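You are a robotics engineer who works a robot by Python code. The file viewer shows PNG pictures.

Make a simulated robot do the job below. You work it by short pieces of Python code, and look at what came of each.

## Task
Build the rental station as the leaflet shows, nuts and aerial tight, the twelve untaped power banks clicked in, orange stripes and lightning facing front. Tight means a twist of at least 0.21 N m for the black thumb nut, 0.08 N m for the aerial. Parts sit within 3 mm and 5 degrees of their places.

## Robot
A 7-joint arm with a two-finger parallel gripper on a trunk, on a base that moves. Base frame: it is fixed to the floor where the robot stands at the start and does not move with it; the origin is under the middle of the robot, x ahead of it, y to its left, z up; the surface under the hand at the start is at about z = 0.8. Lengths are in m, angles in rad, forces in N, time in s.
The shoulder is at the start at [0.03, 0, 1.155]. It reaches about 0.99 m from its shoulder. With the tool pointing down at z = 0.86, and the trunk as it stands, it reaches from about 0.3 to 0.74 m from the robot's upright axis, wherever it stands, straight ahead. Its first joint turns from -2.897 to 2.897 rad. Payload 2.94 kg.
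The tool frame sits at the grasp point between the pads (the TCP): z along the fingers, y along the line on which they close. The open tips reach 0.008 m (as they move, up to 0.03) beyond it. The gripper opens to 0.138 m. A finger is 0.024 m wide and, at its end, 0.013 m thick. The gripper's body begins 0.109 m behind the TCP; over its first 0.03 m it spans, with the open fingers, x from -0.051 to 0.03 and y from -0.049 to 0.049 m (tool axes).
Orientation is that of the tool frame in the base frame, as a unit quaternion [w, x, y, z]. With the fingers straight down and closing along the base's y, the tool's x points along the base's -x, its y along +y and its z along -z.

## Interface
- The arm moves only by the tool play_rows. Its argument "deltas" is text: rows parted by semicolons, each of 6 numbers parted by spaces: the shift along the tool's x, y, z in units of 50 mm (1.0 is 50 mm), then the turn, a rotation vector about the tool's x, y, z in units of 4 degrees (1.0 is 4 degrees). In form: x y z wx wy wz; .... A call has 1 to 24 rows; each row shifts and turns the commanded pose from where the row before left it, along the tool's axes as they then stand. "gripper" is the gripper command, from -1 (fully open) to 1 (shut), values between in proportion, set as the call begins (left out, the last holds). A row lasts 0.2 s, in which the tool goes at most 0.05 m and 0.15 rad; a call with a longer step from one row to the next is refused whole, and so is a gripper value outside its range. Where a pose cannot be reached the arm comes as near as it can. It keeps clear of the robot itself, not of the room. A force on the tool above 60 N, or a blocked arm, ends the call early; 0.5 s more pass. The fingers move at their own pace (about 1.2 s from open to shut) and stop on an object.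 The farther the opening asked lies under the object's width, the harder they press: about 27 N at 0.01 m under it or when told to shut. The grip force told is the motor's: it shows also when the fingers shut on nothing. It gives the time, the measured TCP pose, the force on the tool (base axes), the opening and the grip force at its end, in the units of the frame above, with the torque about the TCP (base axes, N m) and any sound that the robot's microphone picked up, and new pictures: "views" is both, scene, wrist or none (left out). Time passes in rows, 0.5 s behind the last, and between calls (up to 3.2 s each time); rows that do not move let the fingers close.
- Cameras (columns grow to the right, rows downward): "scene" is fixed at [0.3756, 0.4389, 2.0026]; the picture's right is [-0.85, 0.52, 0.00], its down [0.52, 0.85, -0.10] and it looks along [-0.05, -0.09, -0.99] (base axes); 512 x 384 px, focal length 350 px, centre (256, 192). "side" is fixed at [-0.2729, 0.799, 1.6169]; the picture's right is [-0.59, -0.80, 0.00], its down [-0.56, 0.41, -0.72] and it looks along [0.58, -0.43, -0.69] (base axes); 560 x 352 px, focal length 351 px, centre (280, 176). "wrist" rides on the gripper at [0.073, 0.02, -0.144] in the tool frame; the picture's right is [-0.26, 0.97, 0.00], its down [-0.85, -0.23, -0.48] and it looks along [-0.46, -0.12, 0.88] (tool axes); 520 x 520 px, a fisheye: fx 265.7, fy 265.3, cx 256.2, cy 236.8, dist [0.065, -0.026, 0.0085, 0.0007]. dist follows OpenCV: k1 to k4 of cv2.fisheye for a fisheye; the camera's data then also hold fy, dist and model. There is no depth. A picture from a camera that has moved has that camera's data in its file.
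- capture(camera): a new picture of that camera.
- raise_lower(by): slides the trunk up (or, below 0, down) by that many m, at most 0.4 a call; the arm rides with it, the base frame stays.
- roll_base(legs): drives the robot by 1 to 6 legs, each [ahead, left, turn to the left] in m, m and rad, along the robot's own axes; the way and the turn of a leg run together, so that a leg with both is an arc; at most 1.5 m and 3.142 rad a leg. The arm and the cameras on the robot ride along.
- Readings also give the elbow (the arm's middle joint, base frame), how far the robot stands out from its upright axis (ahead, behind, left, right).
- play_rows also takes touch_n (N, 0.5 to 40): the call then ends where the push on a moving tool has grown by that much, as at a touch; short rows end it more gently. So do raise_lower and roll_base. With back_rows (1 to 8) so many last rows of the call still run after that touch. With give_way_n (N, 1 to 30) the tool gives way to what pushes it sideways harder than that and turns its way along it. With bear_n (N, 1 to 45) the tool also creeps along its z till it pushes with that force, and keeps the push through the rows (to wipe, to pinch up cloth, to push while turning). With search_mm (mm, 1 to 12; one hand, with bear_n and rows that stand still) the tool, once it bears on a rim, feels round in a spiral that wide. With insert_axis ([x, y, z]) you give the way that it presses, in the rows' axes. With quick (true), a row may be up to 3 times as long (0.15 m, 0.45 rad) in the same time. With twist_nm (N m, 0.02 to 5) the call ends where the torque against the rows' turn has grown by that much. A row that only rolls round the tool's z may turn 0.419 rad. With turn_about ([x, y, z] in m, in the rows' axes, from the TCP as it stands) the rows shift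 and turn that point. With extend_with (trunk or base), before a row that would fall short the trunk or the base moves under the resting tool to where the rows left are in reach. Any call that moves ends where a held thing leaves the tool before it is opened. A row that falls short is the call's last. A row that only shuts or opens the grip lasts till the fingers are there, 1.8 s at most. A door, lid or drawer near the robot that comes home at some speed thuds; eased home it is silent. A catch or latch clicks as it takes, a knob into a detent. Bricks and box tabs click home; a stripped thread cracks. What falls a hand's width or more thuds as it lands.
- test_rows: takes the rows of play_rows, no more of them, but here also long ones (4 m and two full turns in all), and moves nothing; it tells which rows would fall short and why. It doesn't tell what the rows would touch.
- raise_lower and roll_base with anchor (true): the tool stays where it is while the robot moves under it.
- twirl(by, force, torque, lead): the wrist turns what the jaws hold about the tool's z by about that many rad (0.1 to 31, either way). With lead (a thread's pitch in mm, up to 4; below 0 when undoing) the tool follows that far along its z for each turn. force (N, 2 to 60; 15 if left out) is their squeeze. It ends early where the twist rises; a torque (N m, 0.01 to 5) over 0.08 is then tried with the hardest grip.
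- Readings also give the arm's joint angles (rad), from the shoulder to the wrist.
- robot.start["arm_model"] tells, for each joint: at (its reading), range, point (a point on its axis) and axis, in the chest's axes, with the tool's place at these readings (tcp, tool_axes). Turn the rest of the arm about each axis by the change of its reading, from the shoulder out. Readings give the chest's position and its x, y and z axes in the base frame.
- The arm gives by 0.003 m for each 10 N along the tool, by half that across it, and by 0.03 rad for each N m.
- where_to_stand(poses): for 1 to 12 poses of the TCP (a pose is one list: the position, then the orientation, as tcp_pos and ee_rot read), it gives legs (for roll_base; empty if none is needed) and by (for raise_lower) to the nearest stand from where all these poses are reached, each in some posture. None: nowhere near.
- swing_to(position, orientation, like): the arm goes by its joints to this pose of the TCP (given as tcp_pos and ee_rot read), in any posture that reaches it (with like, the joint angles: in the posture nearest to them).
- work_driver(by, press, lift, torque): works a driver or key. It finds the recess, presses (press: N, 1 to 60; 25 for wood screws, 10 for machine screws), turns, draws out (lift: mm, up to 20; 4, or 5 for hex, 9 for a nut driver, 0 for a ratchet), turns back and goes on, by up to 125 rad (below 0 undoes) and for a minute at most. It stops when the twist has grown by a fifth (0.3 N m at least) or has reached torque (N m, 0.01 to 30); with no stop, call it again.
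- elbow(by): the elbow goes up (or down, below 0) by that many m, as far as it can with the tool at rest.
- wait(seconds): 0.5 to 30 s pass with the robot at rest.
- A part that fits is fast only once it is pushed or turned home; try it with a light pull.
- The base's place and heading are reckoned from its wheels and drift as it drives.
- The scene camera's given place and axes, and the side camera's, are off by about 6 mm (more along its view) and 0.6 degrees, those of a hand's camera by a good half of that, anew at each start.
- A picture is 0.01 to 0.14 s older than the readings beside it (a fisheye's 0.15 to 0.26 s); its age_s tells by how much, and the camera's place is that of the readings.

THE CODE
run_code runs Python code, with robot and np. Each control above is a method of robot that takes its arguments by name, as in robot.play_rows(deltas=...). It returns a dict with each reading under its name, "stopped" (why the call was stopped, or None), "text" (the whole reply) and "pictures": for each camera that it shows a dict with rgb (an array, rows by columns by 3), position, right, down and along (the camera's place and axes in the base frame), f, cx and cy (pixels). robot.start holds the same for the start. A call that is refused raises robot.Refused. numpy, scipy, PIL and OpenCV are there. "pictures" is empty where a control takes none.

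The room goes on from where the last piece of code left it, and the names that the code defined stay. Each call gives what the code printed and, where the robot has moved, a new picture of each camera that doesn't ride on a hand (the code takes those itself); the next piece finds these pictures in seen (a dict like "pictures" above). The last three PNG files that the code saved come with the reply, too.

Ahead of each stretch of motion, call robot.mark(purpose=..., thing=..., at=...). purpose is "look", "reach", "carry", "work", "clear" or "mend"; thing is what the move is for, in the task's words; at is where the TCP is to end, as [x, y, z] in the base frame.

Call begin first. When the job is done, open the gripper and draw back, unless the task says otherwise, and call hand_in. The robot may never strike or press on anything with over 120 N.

Request:
begin()

```text
The code runs in /workdir/runs/start0.
time_s: 0.0
tcp_pos: [0.1533, 0.3183, 1.1821]
ee_rot: [0.0, -0.001, 1.0, 0.001]
wrist_force: [-0.1, 0.1, 0.9]
wrist_torque: [0.0, -0.01, 0.0]
finger_gap: 0.138
gripper_force: 0.0
joint angles: [-1.302, -0.106, -0.093, 1.951, -0.01, 1.297, 1.213]
elbow: [0.0299, -0.0035, 1.5168]
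trunk travel left (down, up): [-0.375, 0.079]
robot x, y, heading: [0.0013, -0.0009, 0.003]
stands out: [0.283, 0.283, 0.412, 0.283]
chest position: [-0.001, 0.0001, 1.156]
chest axes: [[1.0, 0.0, 0.0], [0.0, 1.0, 0.0], [0.0, 0.0, 1.0]]
at 0 s; pictures: scene, side
```

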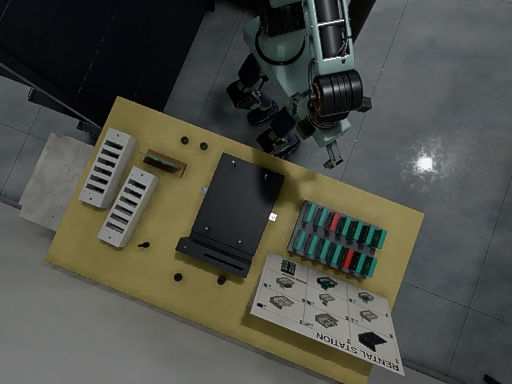

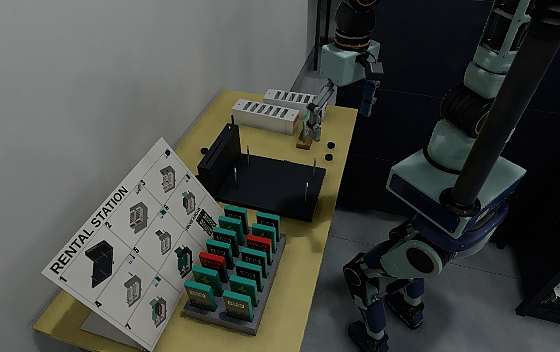

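```python
from PIL import Image
import cv2
print(robot.start.keys())
print(robot.start['arm_model'])
for k,v in robot.start['pictures'].items():
    print(k,{a:b for a,b in v.items() if a!='rgb'})
r=robot.capture(camera='wrist')
print(r.keys())
w=r['pictures']['wrist']
print({a:b for a,b in w.items() if a!='rgb'})
Image.fromarray(w['rgb']).resize((1040,1040),Image.LANCZOS).save('w.png')
Image.fromarray(robot.start['pictures']['scene']['rgb']).resize((1536,1152),Image.LANCZOS).save('s.png')
Image.fromarray(robot.start['pictures']['side']['rgb']).resize((1680,1056),Image.LANCZOS).save('d.png')
```

```text
dict_keys(['stopped', 'text', 'time_s', 'tcp_pos', 'ee_rot', 'wrist_force', 'wrist_torque', 'finger_gap', 'gripper_force', 'joint angles', 'elbow', 'trunk travel left (down, up)', 'robot x, y, heading', 'stands out', 'chest position', 'chest axes', 'pictures', 'arm_model'])
{'at': [-1.30184, -0.10681, -0.09198, 1.95198, -0.01012, 1.29626, 1.213], 'range': [[-2.86234, 2.86234], [-1.46608, 2.05949], [-2.56563, 2.56563], [0.03491, 2.56563], [-2.86234, 2.86234], [-2.00713, 2.00713], [-3.00197, 3.00197]], 'point': [[0.03, 0.0, -0.14], [0.03, 0.0, 0.0], [0.0269, -0.0111, 0.1074], [0.0318, -0.0052, 0.3616], [0.0731, 0.1043, 0.3641], [0.1533, 0.3189, 0.2995], [0.1533, 0.3189, 0.2295]], 'axis': [[0.0, 0.0, -1.0], [-0.9641, 0.2657, 0.0], [-0.0283, -0.1028, 0.9943], [-0.9357, 0.3526, 0.0098], [0.3369, 0.9016, -0.2714], [-0.9367, 0.35, 0.0001], [-0.0001, -0.0002, -1.0]], 'slides': [False, False, False, False, False, False, False], 'tcp': [0.1533, 0.3189, 0.0275], 'tool_axes': [[-1.0, -0.0002, 0.0001], [-0.0002, 1.0, -0.0002], [-0.0001, -0.0002, -1.0]]}
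scene {'position': array([0.3756, 0.4389, 2.0026]), 'right': array([-0.8521,  0.5233,  0.    ]), 'down': array([ 0.5205,  0.8475, -0.1045]), 'along': array([-0.0547, -0.089 , -0.9945]), 'f': 350.3, 'cx': 256.0, 'cy': 192.0, 'age_s': 0.044}
wrist {'position': array([0.0803, 0.3379, 1.3253]), 'right': array([ 2.622e-01,  9.650e-01, -8.000e-04]), 'down': array([ 0.8487, -0.2302,  0.4761]), 'along': array([ 0.4593, -0.1254, -0.8794]), 'f': 265.7, 'cx': 256.2, 'cy': 236.8, 'fy': 265.3, 'dist': array([ 0.065 , -0.026 ,  0.0085,  0.0007]), 'model': 'fisheye', 'age_s': 0.213}
side {'position': array([-0.2729,  0.799 ,  1.6169]), 'right': array([-0.5934, -0.8049,  0.    ]), 'down': array([-0.5568,  0.4105, -0.7221]), 'along': array([ 0.5813, -0.4285, -0.6917]), 'f': 350.8, 'cx': 280.0, 'cy': 176.0, 'age_s': 0.037}
dict_keys(['stopped', 'text', 'taken', 'pictures'])
{'position': array([0.0803, 0.3379, 1.3253]), 'right': array([ 2.622e-01,  9.650e-01, -8.000e-04]), 'down': array([ 0.8487, -0.2302,  0.4761]), 'along': array([ 0.4593, -0.1254, -0.8794]), 'f': 265.7, 'cx': 256.2, 'cy': 236.8, 'fy': 265.3, 'dist': array([ 0.065 , -0.026 ,  0.0085,  0.0007]), 'model': 'fisheye', 'age_s': 0.213}
at 0 s; pictures: w.png, s.png, d.png
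```

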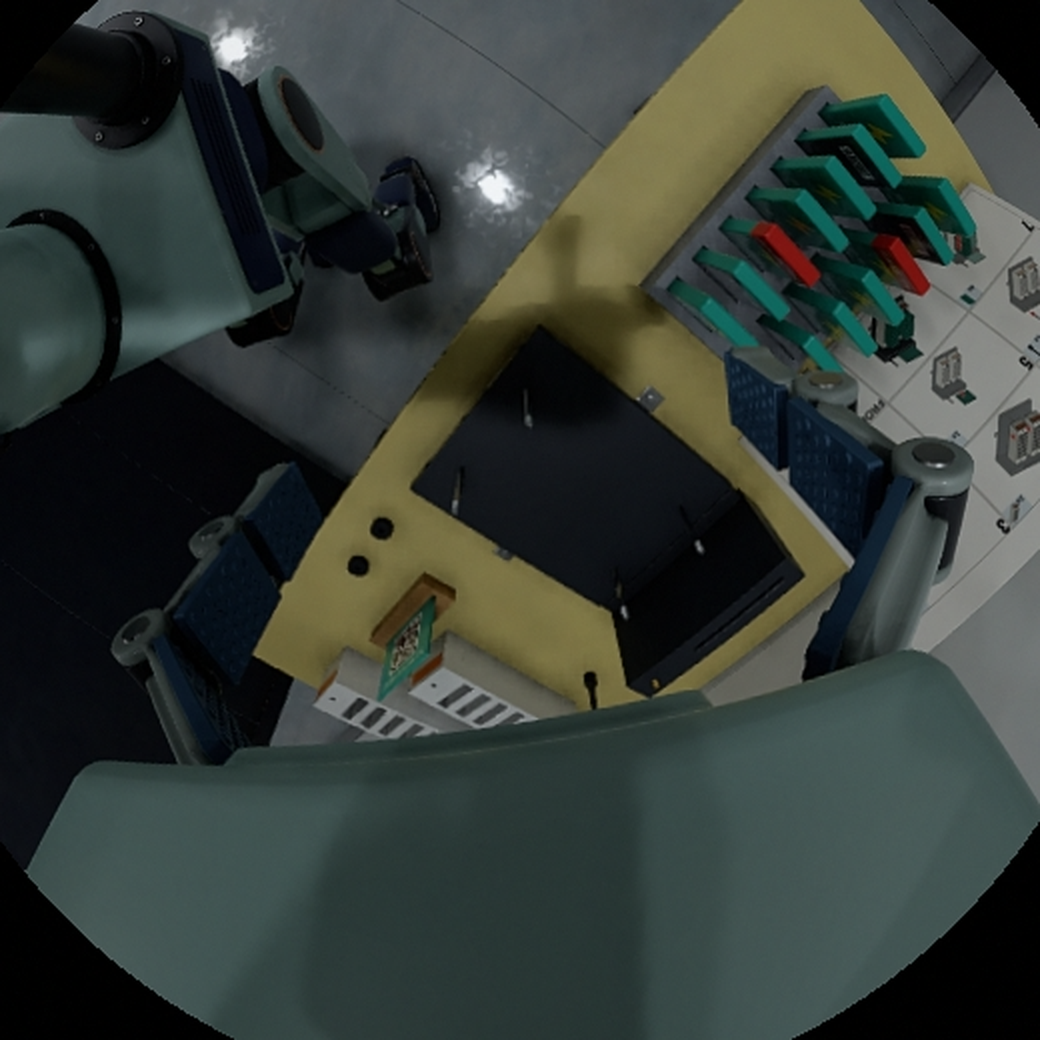

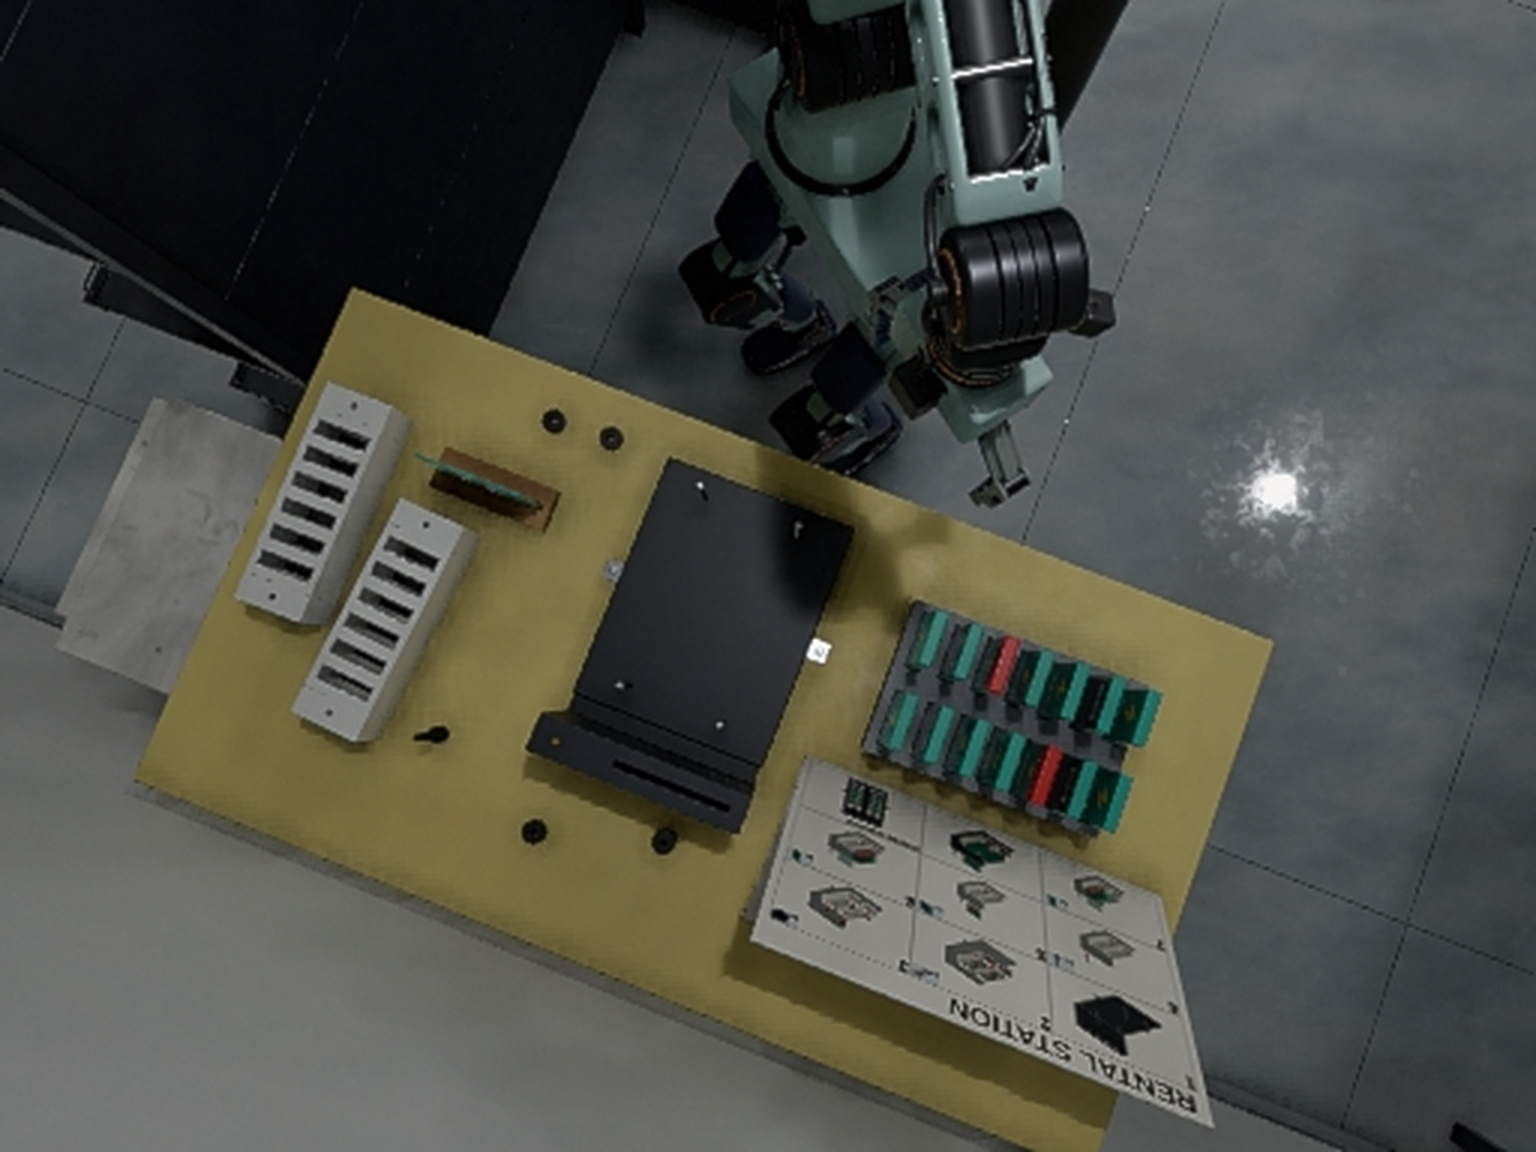

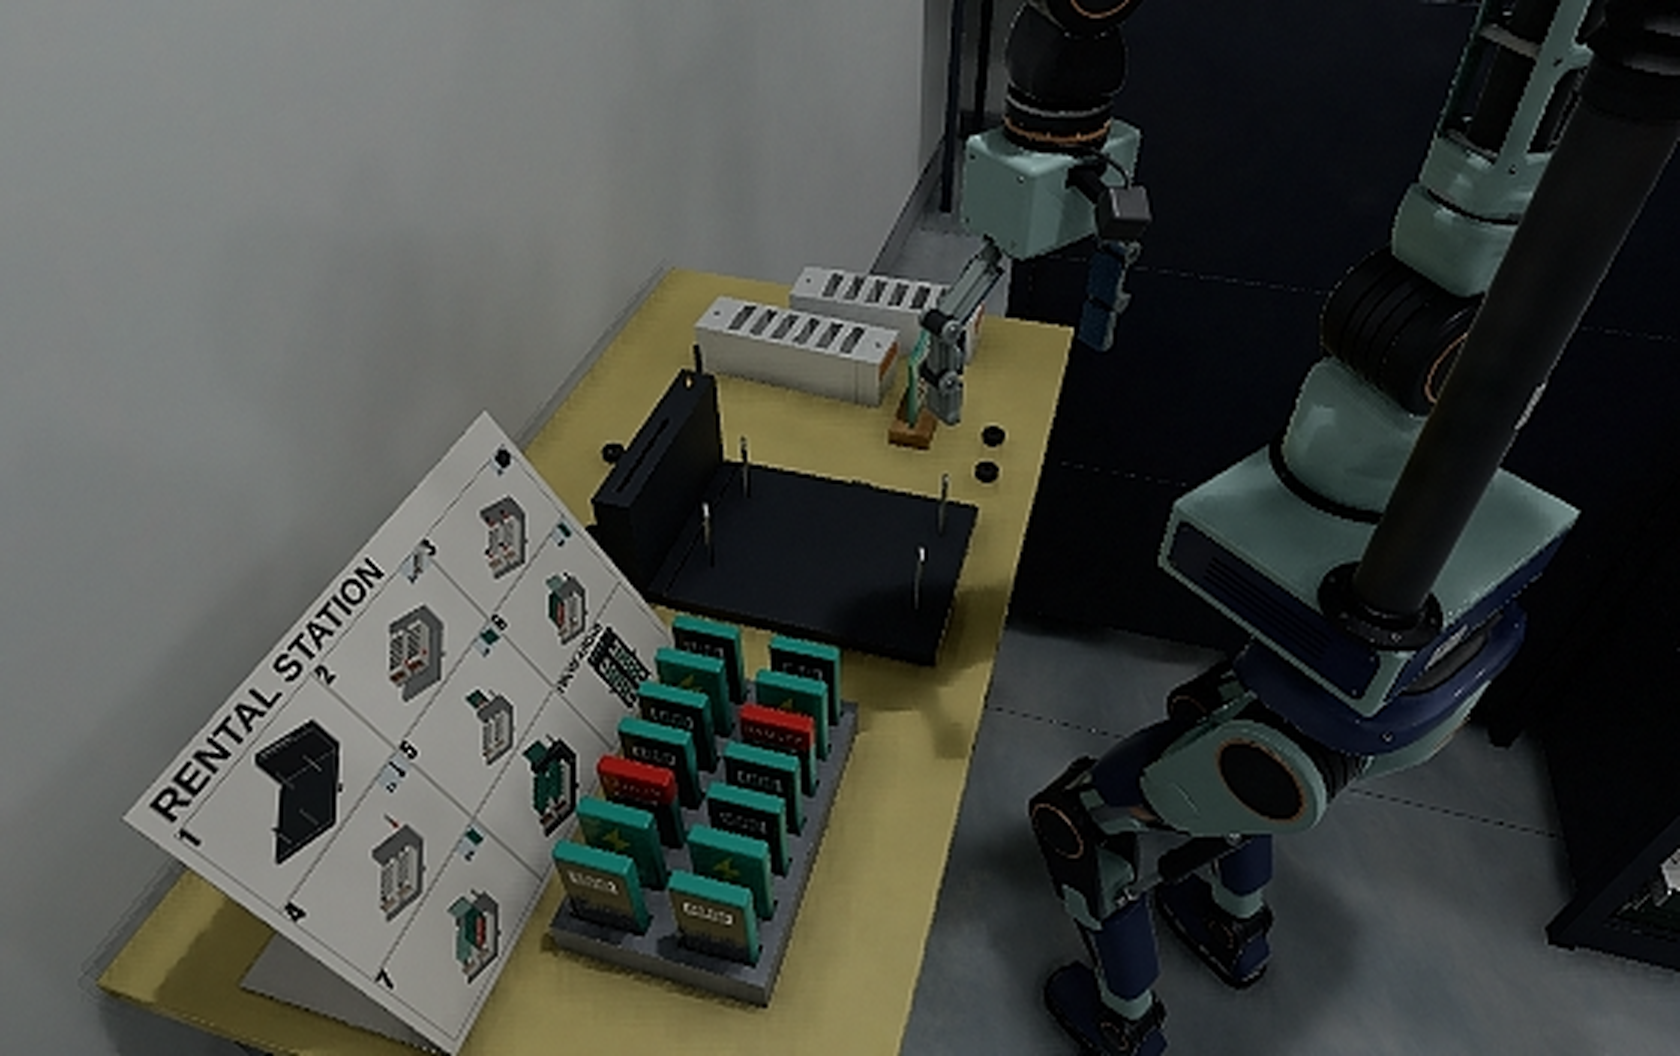

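```python
from scipy.spatial.transform import Rotation as Rot
np.set_printoptions(precision=4,suppress=True,linewidth=160)
def camR(c):
    R=np.stack([c['right'],c['down'],c['along']],1).astype(float)
    u,s,vt=np.linalg.svd(R); return u@vt
def proj(c,P):
    P=np.asarray(P,float); sh=P.shape[:-1]; P=P.reshape(-1,3)
    q=(P-c['position'])@camR(c)
    if c.get('model')=='fisheye':
        r=np.hypot(q[:,0],q[:,1]); th=np.arctan2(r,q[:,2]); k=c['dist']
        td=th*(1+k[0]*th**2+k[1]*th**4+k[2]*th**6+k[3]*th**8)
        s=td/np.maximum(r,1e-12)
        uv=np.stack([c['f']*q[:,0]*s+c['cx'],c['fy']*q[:,1]*s+c['cy']],1)
    else:
        uv=np.stack([c['f']*q[:,0]/q[:,2]+c['cx'],c['f']*q[:,1]/q[:,2]+c['cy']],1)
    return uv.reshape(sh+(2,))
def ray(c,uv):
    uv=np.asarray(uv,float); sh=uv.shape[:-1]; uv=uv.reshape(-1,2)
    if c.get('model')=='fisheye':
        x=(uv[:,0]-c['cx'])/c['f']; y=(uv[:,1]-c['cy'])/c['fy']; td=np.hypot(x,y); th=td.copy(); k=c['dist']
        for i in range(12):
            f=th*(1+k[0]*th**2+k[1]*th**4+k[2]*th**6+k[3]*th**8)-td
            d=1+3*k[0]*th**2+5*k[1]*th**4+7*k[2]*th**6+9*k[3]*th**8
            th-=f/d
        s=np.sin(th)/np.maximum(td,1e-12)
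        q=np.stack([x*s,y*s,np.cos(th)],1)
    else:
        q=np.stack([(uv[:,0]-c['cx'])/c['f'],(uv[:,1]-c['cy'])/c['f'],np.ones(len(uv))],1)
        q/=np.linalg.norm(q,axis=1)[:,None]
    return (q@camR(c).T).reshape(sh+(3,))
def onz(c,uv,z):
    d=ray(c,uv); t=(z-c['position'][2])/d[...,2]
    return c['position']+d*t[...,None]
def tri(obs):
    A=np.zeros((3,3)); b=np.zeros(3)
    for c,uv in obs:
        d=ray(c,uv); M=np.eye(3)-np.outer(d,d); A+=M; b+=M@c['position']
    p=np.linalg.solve(A,b)
    return p,[np.round(proj(c,p)-np.array(uv),2) for c,uv in obs]
def avg(cam,n=8):
    ims=[];
    for i in range(n):
        c=robot.capture(camera=cam)['pictures'][cam]; ims.append(c['rgb'].astype(np.float32))
    c=dict(c); c['rgb']=np.mean(ims,0); return c
def plane_img(c,O,U,V,w,h,res):
    # O: top left corner, U right, V down
    xs=np.arange(int(w/res))*res; ys=np.arange(int(h/res))*res
    P=np.array(O)[None,None]+xs[None,:,None]*np.array(U)[None,None]+ys[:,None,None]*np.array(V)[None,None]
    uv=proj(c,P).astype(np.float32)
    return cv2.remap(c['rgb'].astype(np.float32),uv[...,0],uv[...,1],cv2.INTER_CUBIC)
def save(im,name,gamma=1.0,gain=1.0):
    im=np.clip(np.asarray(im,np.float32)*gain/255,0,1)**gamma*255
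    Image.fromarray(im.astype(np.uint8)).save(name)
def crop(c,x0,y0,x1,y1,s,name=None,gamma=1.0,gain=1.0,grid=0):
    im=c['rgb'].astype(np.float32)
    xs=x0+np.arange(int((x1-x0)*s))/s; ys=y0+np.arange(int((y1-y0)*s))/s
    X,Y=np.meshgrid(xs,ys)
    o=cv2.remap(im,X.astype(np.float32),Y.astype(np.float32),cv2.INTER_CUBIC)
    o=(np.clip(o*gain/255,0,1)**gamma*255).astype(np.uint8)
    if grid:
        for x in range(int(np.ceil(x0/grid))*grid,int(x1),grid):
            cv2.line(o,(int((x-x0)*s),0),(int((x-x0)*s),8),(255,255,0),1); cv2.putText(o,str(x),(int((x-x0)*s)+2,20),0,0.4,(255,255,0),1)
        for y in range(int(np.ceil(y0/grid))*grid,int(y1),grid):
            cv2.line(o,(0,int((y-y0)*s)),(8,int((y-y0)*s)),(255,255,0),1); cv2.putText(o,str(y),(10,int((y-y0)*s)+4),0,0.4,(255,255,0),1)
    if name: Image.fromarray(o).save(name)
    return o
S0=avg('scene'); D0=avg('side'); W0=avg('wrist')
a=robot.capture(camera='scene')['pictures']['scene']['rgb'].astype(float)
print('noise',np.std(a-S0['rgb']))
crop(S0,240,240,420,384,8,'a.png',0.8,grid=20)
crop(D0,30,125,240,352,6,'b.png',0.8,grid=20)
im=plane_img(S0,[0.95,0.7,0.8],[0,-1,0],[-1,0,0],1.3,0.9,0.001)
save(im,'c.png',0.7)
```

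```text
noise 0.8105714845304602
at 0 s; pictures: a.png, b.png, c.png
```

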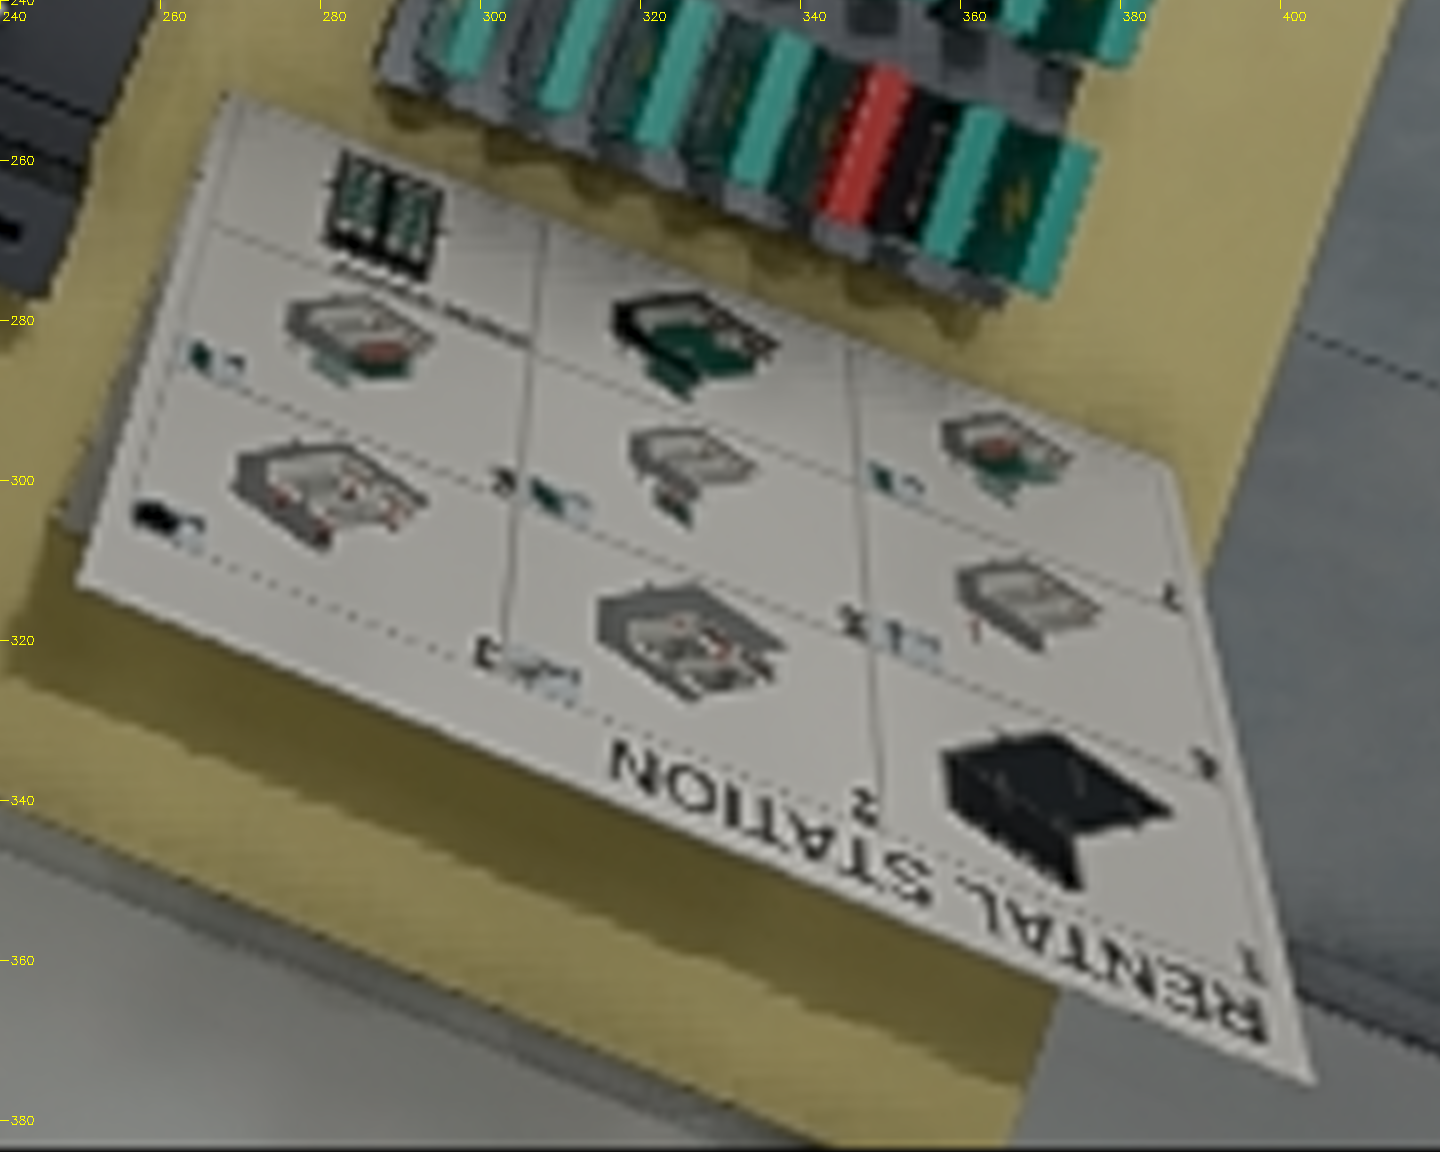

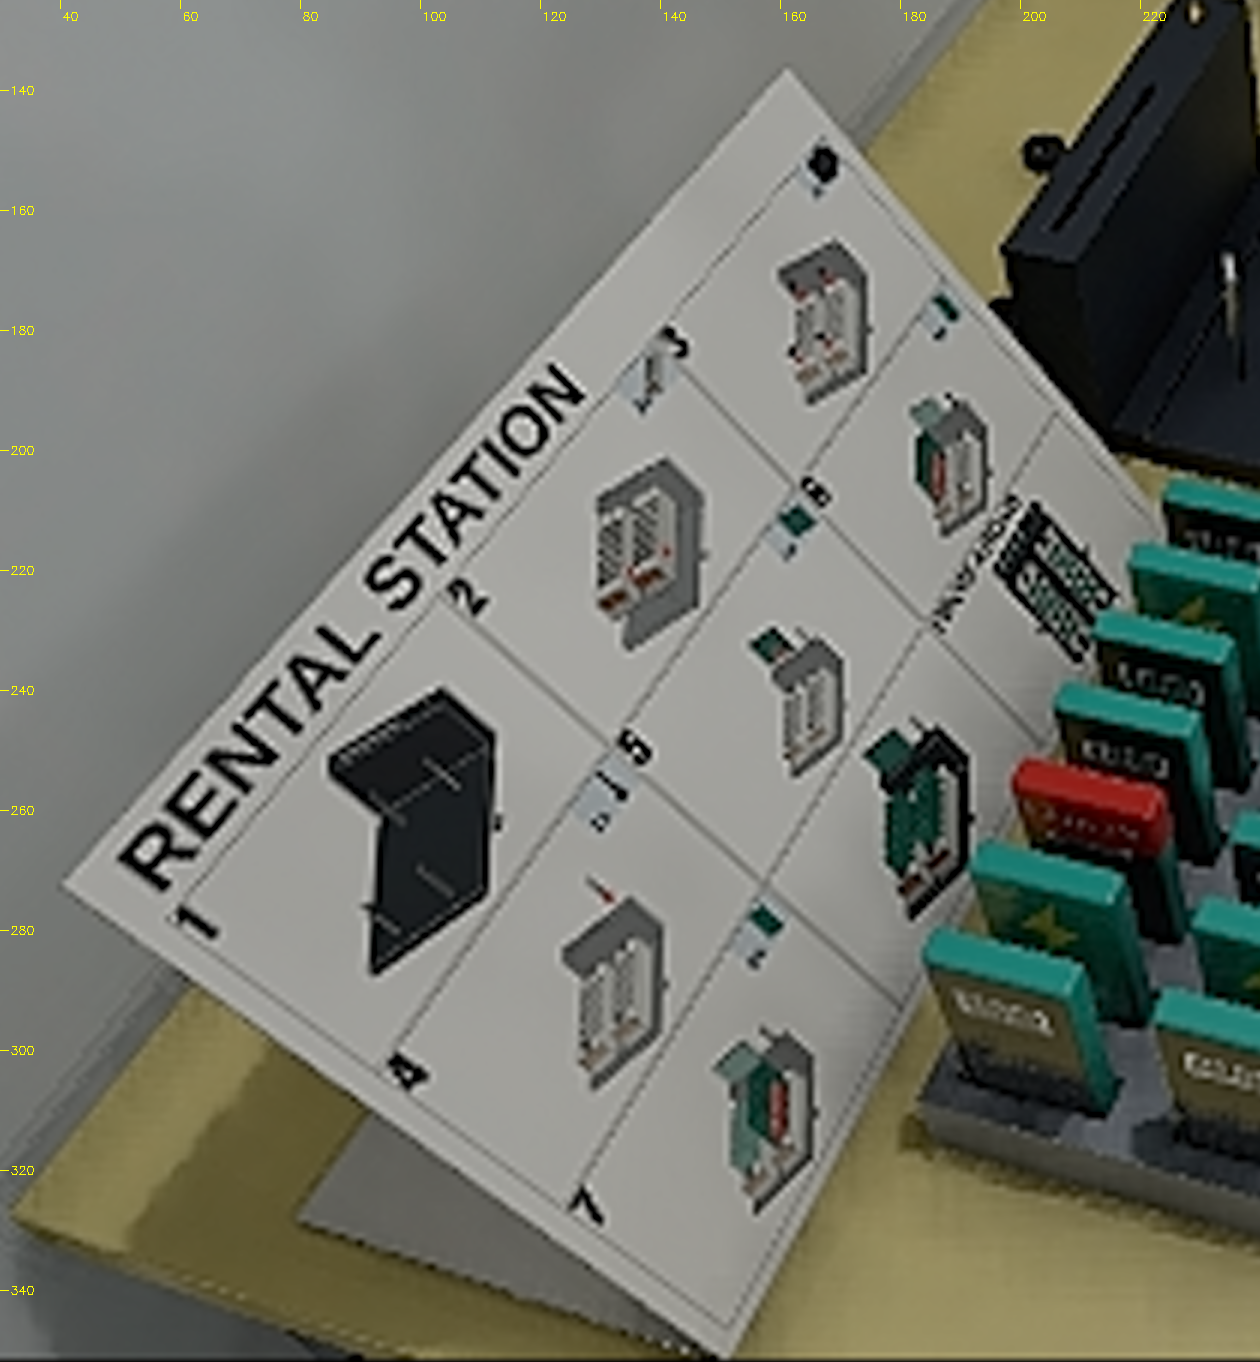

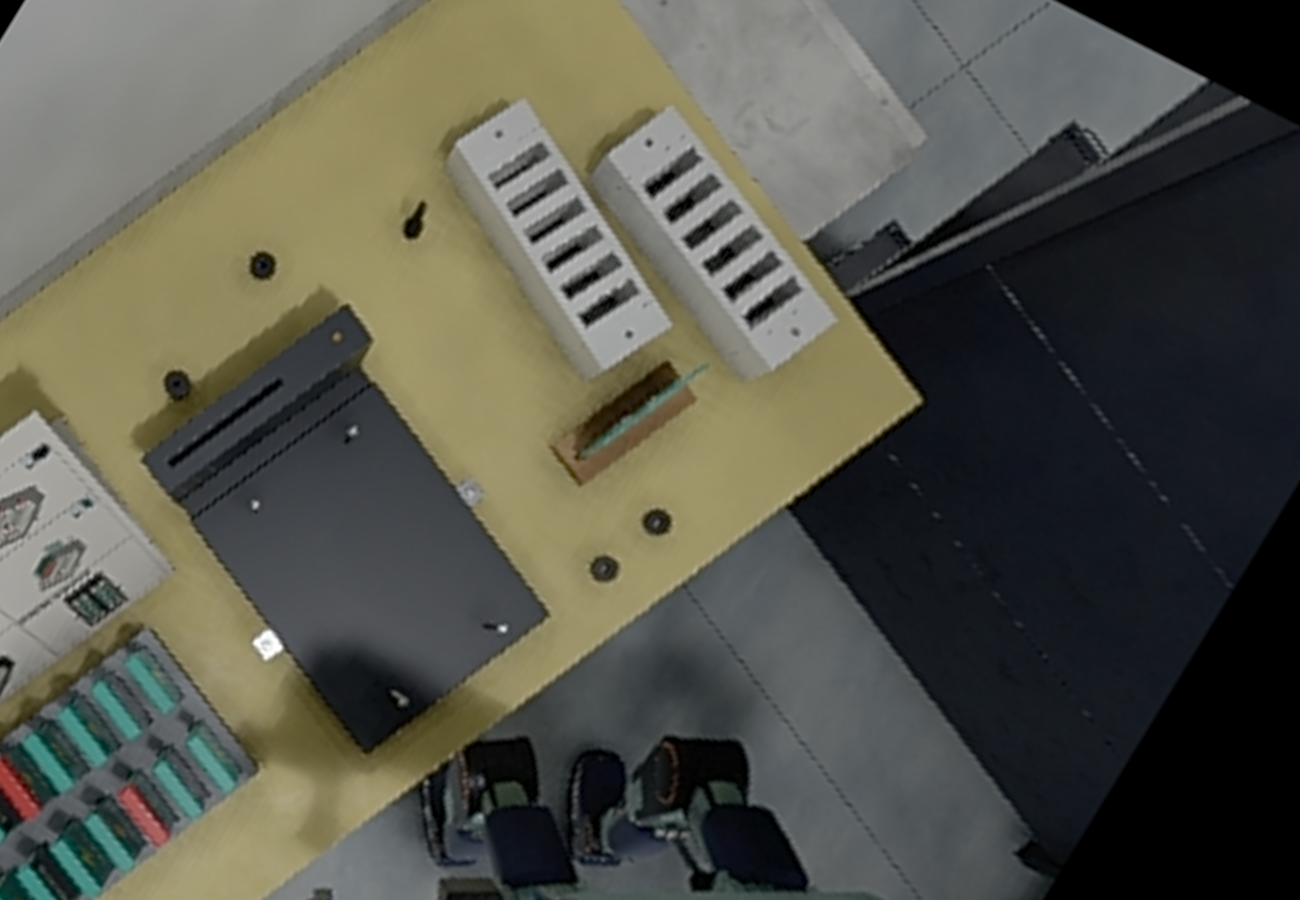

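```python
TLs=(240+1316/8,240+1084/8); TRs=(240+76/8,240+582/8); BRs=(240+228/8,240+92/8); BLs=(240+1172/8,240+464/8)
TLd=(30+62/6,125+884/6); TRd=(30+787/6,125+67/6); BLd=(30+730/6,125+1360/6)
TL,e=tri([(S0,TLs),(D0,TLd)]);print(TL,e)
TR,e=tri([(S0,TRs),(D0,TRd)]);print(TR,e)
BL,e=tri([(S0,BLs),(D0,BLd)]);print(BL,e)
U=TR-TL; w_=np.linalg.norm(U); U/=w_; V=BL-TL; h_=np.linalg.norm(V); V/=h_; print(w_,h_,U,V,U@V)
LEAF=(TL,U,V,w_,h_)
save(plane_img(D0,TL,U,V,w_,h_,0.0003),'a.png',0.8)
save(plane_img(S0,TL,U,V,w_,h_,0.0003),'b.png',0.8)
ang=np.radians(37.1)
TB=np.array([np.cos(ang),np.sin(ang),0]); TLf=np.array([-np.sin(ang),np.cos(ang),0])
im=plane_img(S0,0.95*TB+0.6*TLf+[0,0,0.8],-TLf,-TB,1.2,0.75,0.0008)
save(im,'c.png',0.7)
```

```text
[0.2468 0.9488 1.0654] [array([-0.9 , -2.03]), array([-3.26,  0.15])]
[0.5038 0.6147 1.0576] [array([-0.09, -0.66]), array([-0.67, -0.02])]
[0.1256 0.8564 0.8119] [array([-0.26, -0.94]), array([-1.48,  0.22])]
0.4215655855265846 0.29576773952823737 [ 0.6096 -0.7925 -0.0186] [-0.4098 -0.3122 -0.8571] 0.013503772960083175
at 0 s; pictures: a.png, b.png, c.png
```

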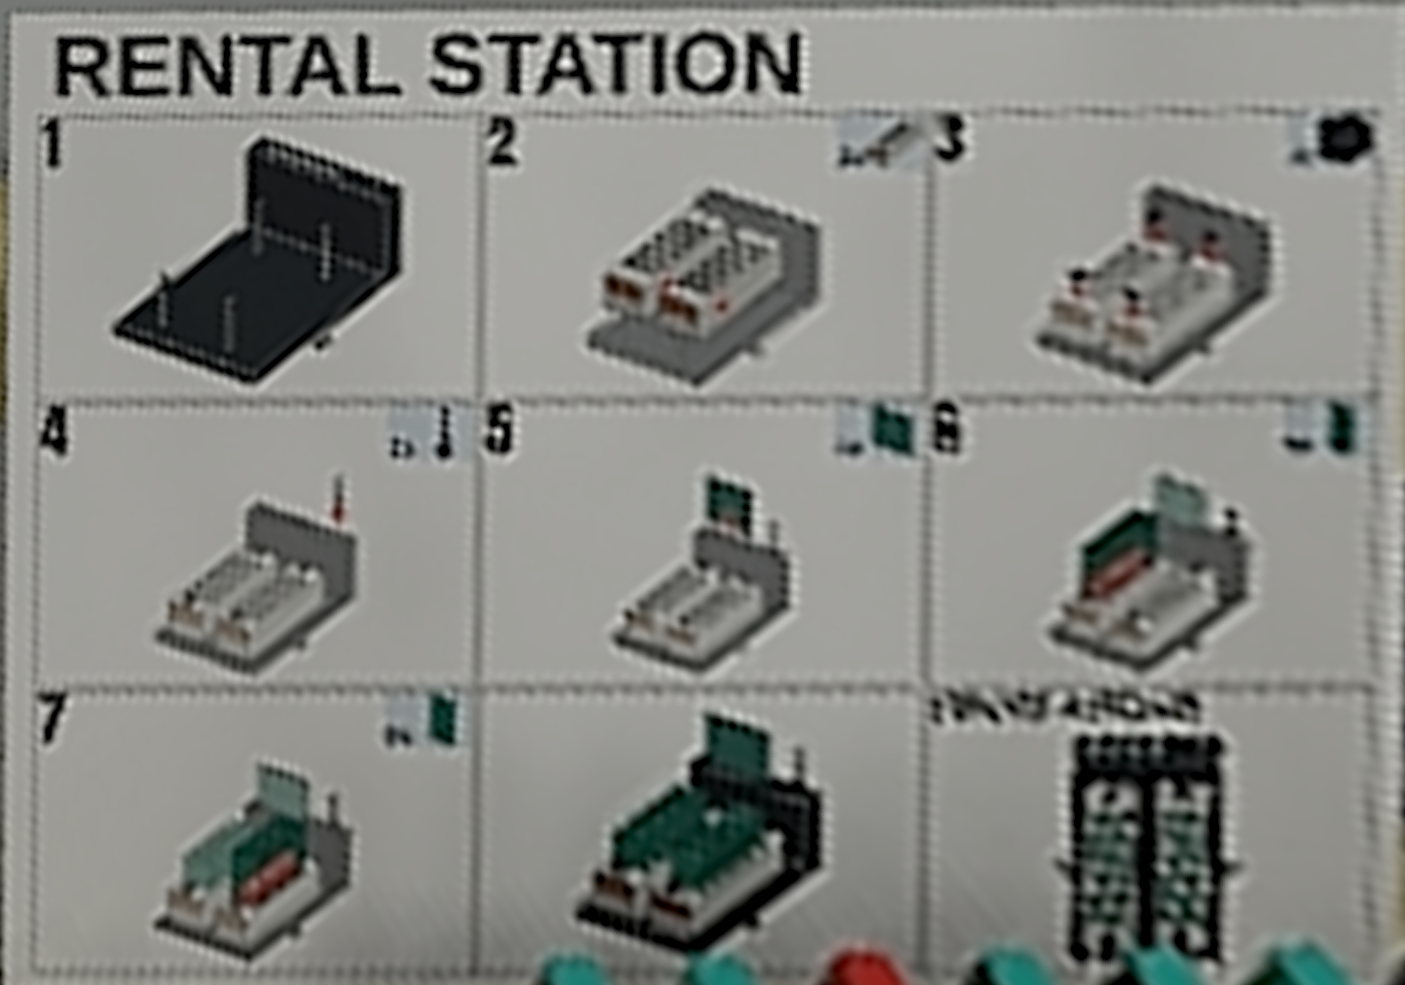

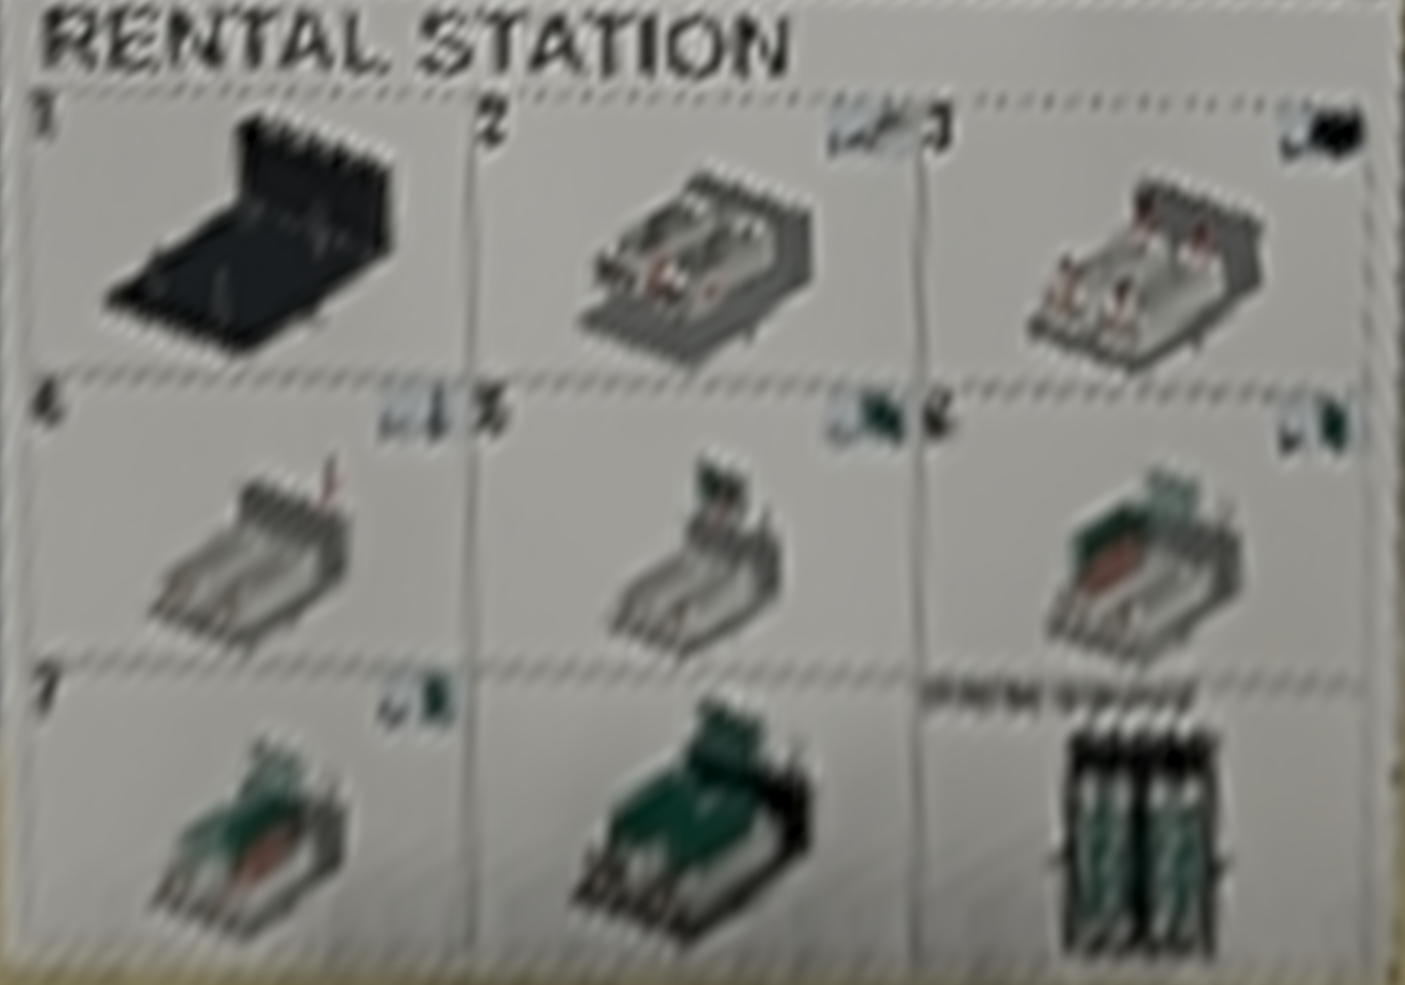

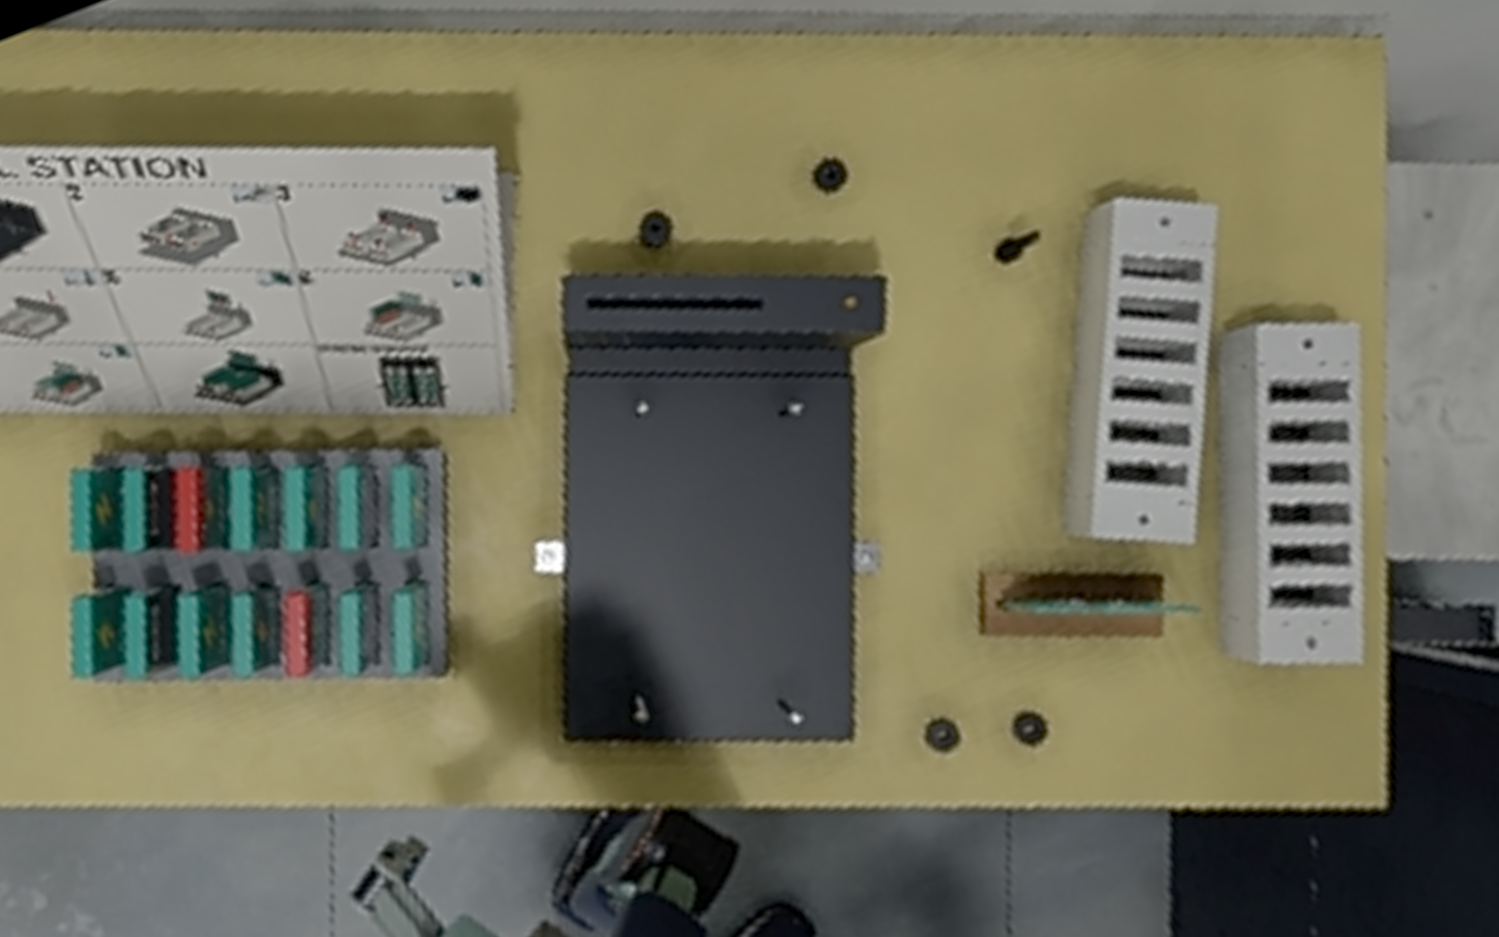

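```python
crop(S0,70,115,230,295,8,'a.png',0.7,grid=10)
crop(D0,190,80,345,230,8,'b.png',0.6,grid=10)
crop(W0,140,140,420,380,5,'c.png',0.6,grid=20)
```

```text
at 0 s; pictures: a.png, b.png, c.png
```

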